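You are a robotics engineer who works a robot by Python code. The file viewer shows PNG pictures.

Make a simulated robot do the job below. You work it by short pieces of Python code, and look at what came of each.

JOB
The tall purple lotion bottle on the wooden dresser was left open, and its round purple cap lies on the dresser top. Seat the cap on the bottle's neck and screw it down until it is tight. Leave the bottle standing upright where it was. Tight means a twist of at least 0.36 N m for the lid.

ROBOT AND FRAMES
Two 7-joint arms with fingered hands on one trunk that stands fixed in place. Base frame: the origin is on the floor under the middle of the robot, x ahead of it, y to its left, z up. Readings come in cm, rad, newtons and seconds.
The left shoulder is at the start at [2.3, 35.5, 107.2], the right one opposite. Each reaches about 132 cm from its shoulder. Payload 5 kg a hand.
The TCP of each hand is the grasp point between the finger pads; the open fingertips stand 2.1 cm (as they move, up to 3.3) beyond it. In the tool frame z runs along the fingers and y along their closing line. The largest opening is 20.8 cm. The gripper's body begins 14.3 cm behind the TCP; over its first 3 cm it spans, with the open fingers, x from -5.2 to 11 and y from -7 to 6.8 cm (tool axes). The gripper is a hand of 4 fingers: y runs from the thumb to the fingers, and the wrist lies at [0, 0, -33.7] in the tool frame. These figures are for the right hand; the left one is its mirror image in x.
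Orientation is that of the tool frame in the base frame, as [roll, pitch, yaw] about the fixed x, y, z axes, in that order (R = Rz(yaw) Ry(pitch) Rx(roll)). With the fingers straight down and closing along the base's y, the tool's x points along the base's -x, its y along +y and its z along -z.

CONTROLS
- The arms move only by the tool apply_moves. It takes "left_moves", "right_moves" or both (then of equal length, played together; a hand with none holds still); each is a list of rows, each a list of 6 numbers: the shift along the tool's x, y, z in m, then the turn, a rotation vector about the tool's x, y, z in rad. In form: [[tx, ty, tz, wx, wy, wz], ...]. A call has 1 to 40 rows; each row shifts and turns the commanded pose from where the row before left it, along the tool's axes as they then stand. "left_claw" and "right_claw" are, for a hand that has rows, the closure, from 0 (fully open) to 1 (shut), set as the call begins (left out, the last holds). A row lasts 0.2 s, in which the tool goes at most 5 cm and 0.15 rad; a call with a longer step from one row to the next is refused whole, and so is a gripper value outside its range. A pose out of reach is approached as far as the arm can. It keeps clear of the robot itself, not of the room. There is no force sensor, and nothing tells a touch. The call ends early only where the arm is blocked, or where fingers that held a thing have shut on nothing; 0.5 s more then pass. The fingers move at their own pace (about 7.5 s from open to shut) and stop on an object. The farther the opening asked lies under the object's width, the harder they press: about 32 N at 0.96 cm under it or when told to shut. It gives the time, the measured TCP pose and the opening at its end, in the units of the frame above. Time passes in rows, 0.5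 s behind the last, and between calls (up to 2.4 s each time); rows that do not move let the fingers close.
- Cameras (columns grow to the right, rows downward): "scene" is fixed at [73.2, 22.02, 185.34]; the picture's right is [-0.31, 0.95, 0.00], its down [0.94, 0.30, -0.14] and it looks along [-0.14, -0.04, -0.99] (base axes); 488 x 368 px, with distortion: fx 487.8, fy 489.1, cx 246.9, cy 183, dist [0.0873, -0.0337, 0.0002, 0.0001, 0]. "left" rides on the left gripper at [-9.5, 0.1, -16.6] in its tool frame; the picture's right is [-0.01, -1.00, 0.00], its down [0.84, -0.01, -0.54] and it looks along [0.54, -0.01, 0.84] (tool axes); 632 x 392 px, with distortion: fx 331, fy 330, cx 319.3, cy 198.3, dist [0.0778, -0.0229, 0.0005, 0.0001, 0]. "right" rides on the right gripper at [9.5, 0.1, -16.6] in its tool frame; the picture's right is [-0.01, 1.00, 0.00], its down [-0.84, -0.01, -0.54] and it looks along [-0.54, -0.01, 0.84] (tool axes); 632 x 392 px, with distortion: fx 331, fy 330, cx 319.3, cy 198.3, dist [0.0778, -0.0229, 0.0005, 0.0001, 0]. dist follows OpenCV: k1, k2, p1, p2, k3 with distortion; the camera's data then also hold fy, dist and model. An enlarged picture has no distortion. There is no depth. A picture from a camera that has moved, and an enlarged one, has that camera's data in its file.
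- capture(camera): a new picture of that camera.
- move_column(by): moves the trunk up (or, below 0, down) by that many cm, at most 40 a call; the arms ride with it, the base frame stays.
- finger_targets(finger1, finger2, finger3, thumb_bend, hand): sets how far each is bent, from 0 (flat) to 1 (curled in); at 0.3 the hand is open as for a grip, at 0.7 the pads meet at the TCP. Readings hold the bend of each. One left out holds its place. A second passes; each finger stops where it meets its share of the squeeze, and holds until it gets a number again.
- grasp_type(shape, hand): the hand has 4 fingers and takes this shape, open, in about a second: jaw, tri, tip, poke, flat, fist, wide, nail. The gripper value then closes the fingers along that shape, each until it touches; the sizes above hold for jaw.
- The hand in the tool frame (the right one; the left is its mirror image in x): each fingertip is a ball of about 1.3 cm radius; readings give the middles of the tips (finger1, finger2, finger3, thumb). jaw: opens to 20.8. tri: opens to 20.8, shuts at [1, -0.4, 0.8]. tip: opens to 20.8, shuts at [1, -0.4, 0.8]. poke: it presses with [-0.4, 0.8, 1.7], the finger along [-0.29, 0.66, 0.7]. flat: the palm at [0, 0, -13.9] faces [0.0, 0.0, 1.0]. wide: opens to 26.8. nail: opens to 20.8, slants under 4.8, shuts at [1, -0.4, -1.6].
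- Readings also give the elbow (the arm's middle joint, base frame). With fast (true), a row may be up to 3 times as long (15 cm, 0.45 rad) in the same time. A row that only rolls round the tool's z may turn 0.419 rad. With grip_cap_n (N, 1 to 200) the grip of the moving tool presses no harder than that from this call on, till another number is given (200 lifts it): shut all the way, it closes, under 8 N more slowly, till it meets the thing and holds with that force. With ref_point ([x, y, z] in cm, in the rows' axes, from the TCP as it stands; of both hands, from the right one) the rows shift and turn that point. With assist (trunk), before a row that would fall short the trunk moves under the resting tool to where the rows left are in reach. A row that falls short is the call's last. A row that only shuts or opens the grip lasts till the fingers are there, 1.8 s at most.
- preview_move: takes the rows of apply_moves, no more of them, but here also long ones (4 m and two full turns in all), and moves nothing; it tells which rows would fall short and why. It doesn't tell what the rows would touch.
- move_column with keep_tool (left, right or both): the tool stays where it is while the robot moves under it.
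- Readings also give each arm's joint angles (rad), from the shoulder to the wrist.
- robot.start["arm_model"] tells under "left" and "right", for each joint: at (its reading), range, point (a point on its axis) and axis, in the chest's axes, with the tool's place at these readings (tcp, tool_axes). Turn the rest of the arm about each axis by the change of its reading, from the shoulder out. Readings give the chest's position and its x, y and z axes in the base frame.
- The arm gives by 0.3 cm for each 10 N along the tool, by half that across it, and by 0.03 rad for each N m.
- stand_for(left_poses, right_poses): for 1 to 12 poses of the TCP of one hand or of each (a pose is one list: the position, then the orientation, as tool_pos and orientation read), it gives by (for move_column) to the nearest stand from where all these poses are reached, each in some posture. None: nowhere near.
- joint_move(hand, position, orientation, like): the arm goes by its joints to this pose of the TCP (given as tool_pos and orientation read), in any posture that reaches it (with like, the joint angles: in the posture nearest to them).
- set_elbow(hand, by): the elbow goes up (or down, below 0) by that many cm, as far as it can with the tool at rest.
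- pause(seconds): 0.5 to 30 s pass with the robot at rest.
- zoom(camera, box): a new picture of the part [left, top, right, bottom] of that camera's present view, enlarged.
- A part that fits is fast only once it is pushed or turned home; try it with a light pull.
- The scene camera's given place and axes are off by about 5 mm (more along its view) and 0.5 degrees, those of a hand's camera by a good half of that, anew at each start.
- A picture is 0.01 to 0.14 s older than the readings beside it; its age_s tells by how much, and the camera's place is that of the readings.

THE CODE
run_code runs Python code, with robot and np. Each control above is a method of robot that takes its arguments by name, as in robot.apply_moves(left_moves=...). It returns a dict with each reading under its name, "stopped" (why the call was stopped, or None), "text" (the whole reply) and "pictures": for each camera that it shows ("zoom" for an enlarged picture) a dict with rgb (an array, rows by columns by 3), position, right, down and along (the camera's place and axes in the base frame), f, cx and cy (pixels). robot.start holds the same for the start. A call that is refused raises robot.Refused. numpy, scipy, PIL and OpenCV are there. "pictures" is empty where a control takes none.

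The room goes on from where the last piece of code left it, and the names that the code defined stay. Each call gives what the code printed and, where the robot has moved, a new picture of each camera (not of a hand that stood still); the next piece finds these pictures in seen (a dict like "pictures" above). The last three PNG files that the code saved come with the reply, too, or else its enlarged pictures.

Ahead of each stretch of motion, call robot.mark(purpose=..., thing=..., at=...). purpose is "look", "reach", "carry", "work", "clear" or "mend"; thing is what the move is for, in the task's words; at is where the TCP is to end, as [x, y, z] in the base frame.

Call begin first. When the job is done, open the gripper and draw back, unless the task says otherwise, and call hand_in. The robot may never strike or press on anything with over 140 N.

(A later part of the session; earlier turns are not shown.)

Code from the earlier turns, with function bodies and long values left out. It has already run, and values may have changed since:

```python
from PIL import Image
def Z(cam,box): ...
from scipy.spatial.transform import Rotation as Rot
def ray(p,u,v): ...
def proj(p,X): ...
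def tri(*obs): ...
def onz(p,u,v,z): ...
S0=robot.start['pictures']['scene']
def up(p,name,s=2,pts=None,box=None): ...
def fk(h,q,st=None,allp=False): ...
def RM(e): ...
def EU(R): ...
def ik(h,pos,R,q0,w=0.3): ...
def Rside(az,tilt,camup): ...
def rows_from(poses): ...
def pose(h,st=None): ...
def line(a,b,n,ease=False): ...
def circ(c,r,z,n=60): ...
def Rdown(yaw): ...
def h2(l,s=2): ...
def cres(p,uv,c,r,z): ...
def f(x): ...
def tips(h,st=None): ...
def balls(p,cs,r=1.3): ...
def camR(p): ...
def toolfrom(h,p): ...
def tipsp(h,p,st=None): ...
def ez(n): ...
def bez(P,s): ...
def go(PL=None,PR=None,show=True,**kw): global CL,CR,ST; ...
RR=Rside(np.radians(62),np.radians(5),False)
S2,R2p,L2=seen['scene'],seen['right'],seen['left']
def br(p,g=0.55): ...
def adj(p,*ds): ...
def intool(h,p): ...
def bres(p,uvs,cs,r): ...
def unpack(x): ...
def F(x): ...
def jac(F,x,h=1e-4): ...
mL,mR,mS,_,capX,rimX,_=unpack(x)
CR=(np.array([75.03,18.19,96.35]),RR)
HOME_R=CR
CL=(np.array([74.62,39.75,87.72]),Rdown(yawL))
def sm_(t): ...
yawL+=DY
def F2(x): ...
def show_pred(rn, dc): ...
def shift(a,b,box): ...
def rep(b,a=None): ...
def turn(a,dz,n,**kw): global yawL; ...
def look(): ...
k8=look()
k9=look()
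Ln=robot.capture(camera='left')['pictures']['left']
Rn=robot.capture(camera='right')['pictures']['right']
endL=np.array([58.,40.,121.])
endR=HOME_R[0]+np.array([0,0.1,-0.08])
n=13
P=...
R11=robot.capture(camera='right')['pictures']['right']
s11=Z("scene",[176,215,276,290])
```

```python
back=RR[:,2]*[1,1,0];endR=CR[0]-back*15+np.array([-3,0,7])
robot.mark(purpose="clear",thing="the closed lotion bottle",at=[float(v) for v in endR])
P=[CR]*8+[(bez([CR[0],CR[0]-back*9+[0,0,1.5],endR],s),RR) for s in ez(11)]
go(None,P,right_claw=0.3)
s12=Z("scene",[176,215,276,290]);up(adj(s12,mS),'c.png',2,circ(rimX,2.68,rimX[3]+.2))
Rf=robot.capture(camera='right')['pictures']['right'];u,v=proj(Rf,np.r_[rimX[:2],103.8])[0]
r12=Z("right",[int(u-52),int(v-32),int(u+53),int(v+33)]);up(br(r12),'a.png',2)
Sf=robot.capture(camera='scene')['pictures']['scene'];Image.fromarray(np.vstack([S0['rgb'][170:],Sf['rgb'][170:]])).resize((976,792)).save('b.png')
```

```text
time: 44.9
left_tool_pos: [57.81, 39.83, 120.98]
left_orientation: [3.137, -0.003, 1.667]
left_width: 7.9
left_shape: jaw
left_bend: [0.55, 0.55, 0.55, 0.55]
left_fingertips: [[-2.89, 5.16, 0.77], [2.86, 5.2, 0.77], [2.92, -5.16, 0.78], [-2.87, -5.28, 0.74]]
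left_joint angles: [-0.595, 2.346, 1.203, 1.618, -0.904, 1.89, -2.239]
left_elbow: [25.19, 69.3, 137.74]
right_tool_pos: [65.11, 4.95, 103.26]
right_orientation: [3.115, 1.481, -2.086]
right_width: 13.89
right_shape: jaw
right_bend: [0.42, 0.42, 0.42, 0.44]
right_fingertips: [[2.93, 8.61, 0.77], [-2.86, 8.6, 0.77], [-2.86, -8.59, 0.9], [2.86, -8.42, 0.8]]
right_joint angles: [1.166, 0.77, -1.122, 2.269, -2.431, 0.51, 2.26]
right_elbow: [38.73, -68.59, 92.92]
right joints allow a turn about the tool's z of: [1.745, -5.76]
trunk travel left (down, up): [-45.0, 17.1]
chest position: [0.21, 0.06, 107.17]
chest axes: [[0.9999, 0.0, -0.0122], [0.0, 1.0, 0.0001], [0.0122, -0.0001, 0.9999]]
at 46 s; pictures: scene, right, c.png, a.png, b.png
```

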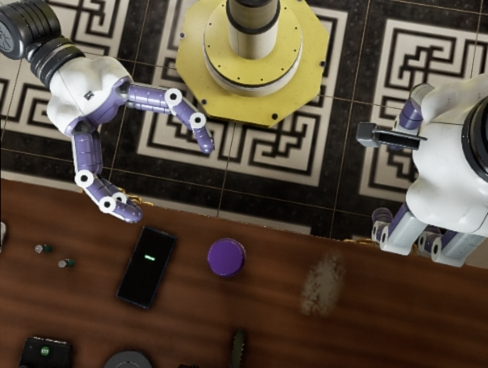

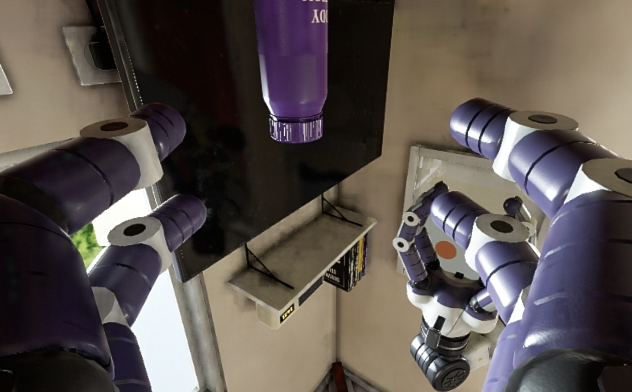

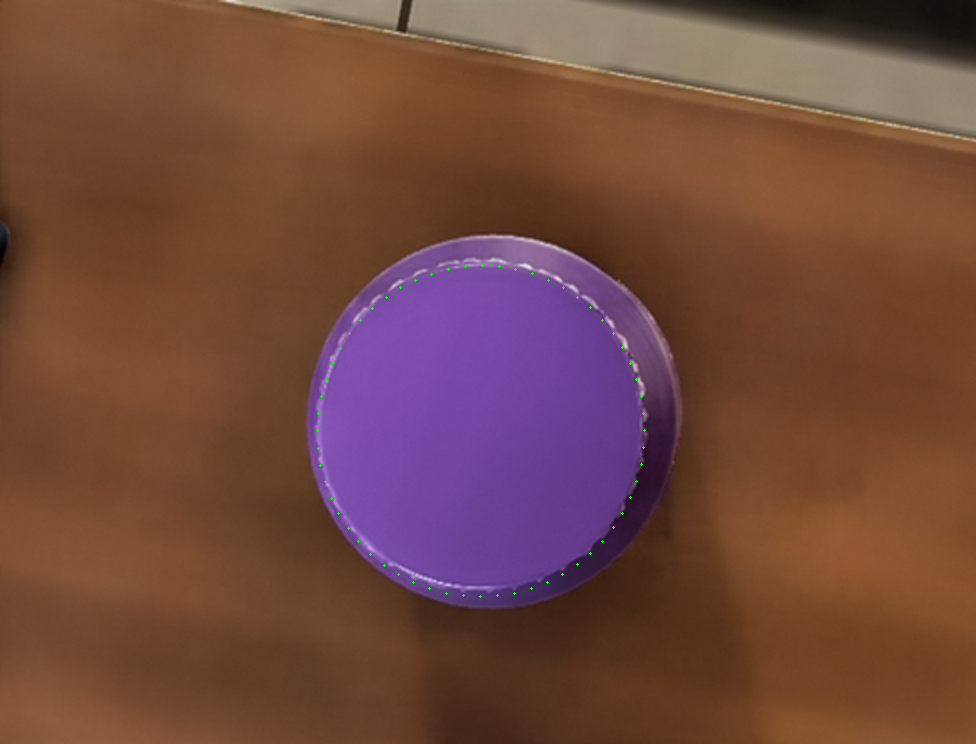

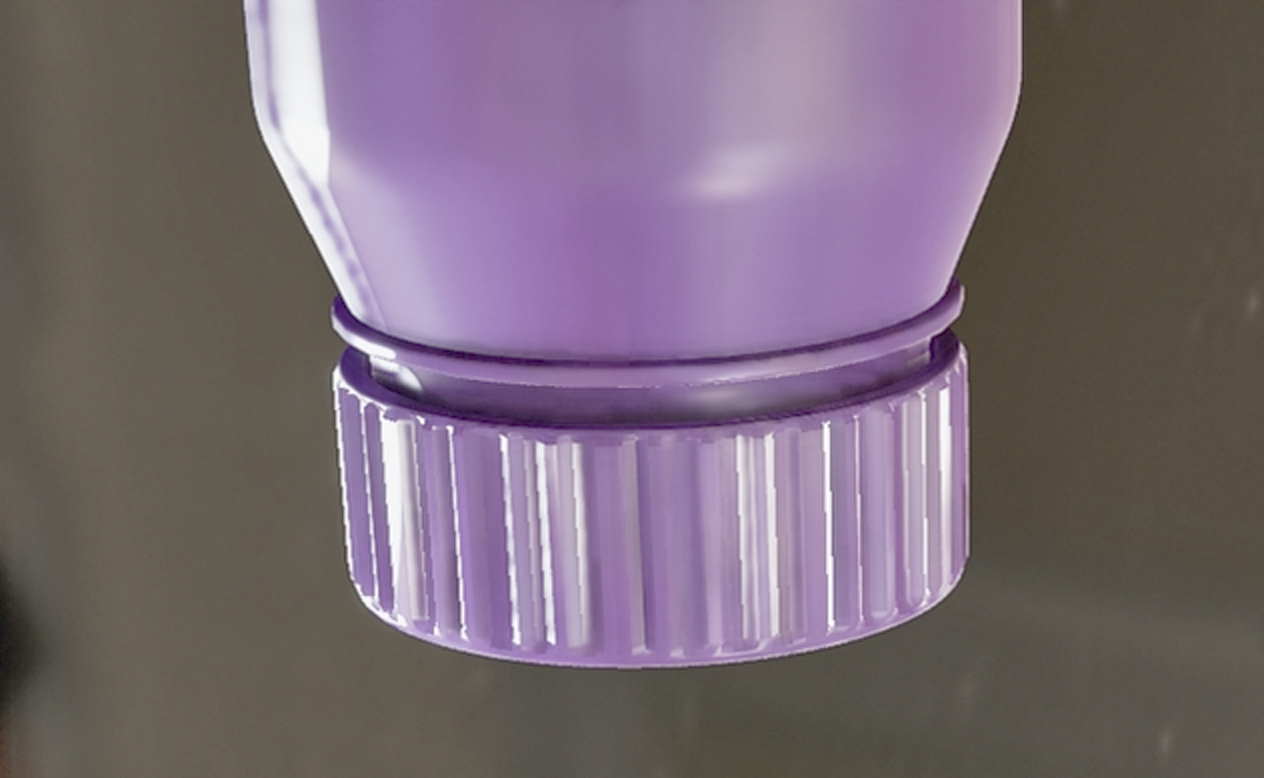

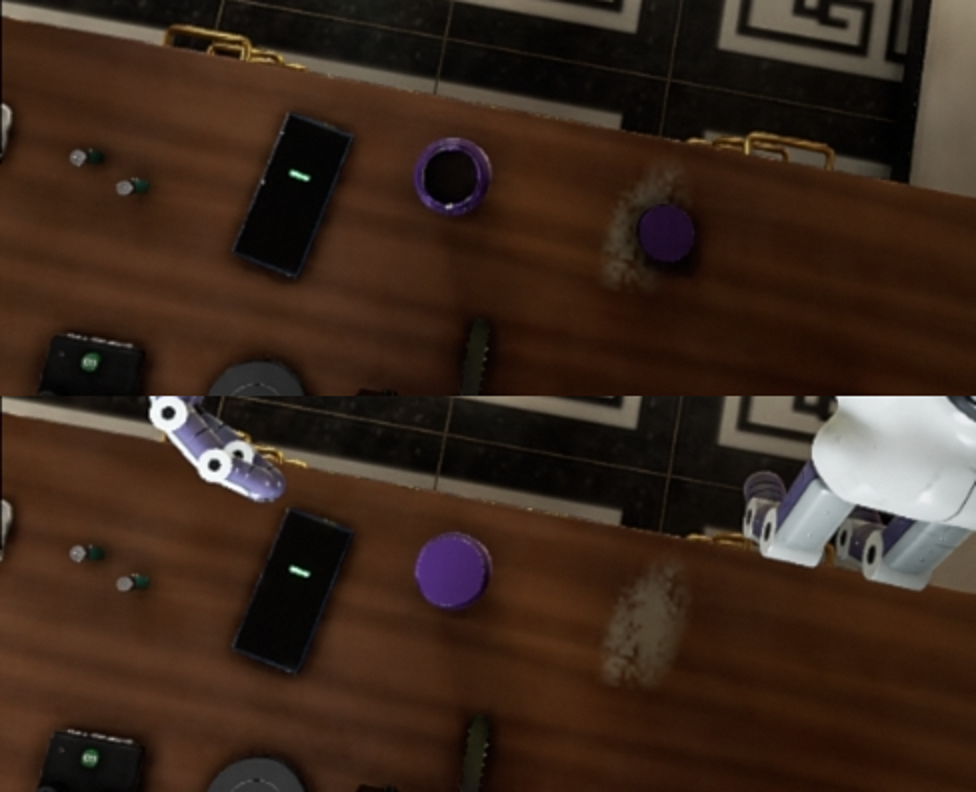

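Request:
hand_in()

```text
Handed in.
```

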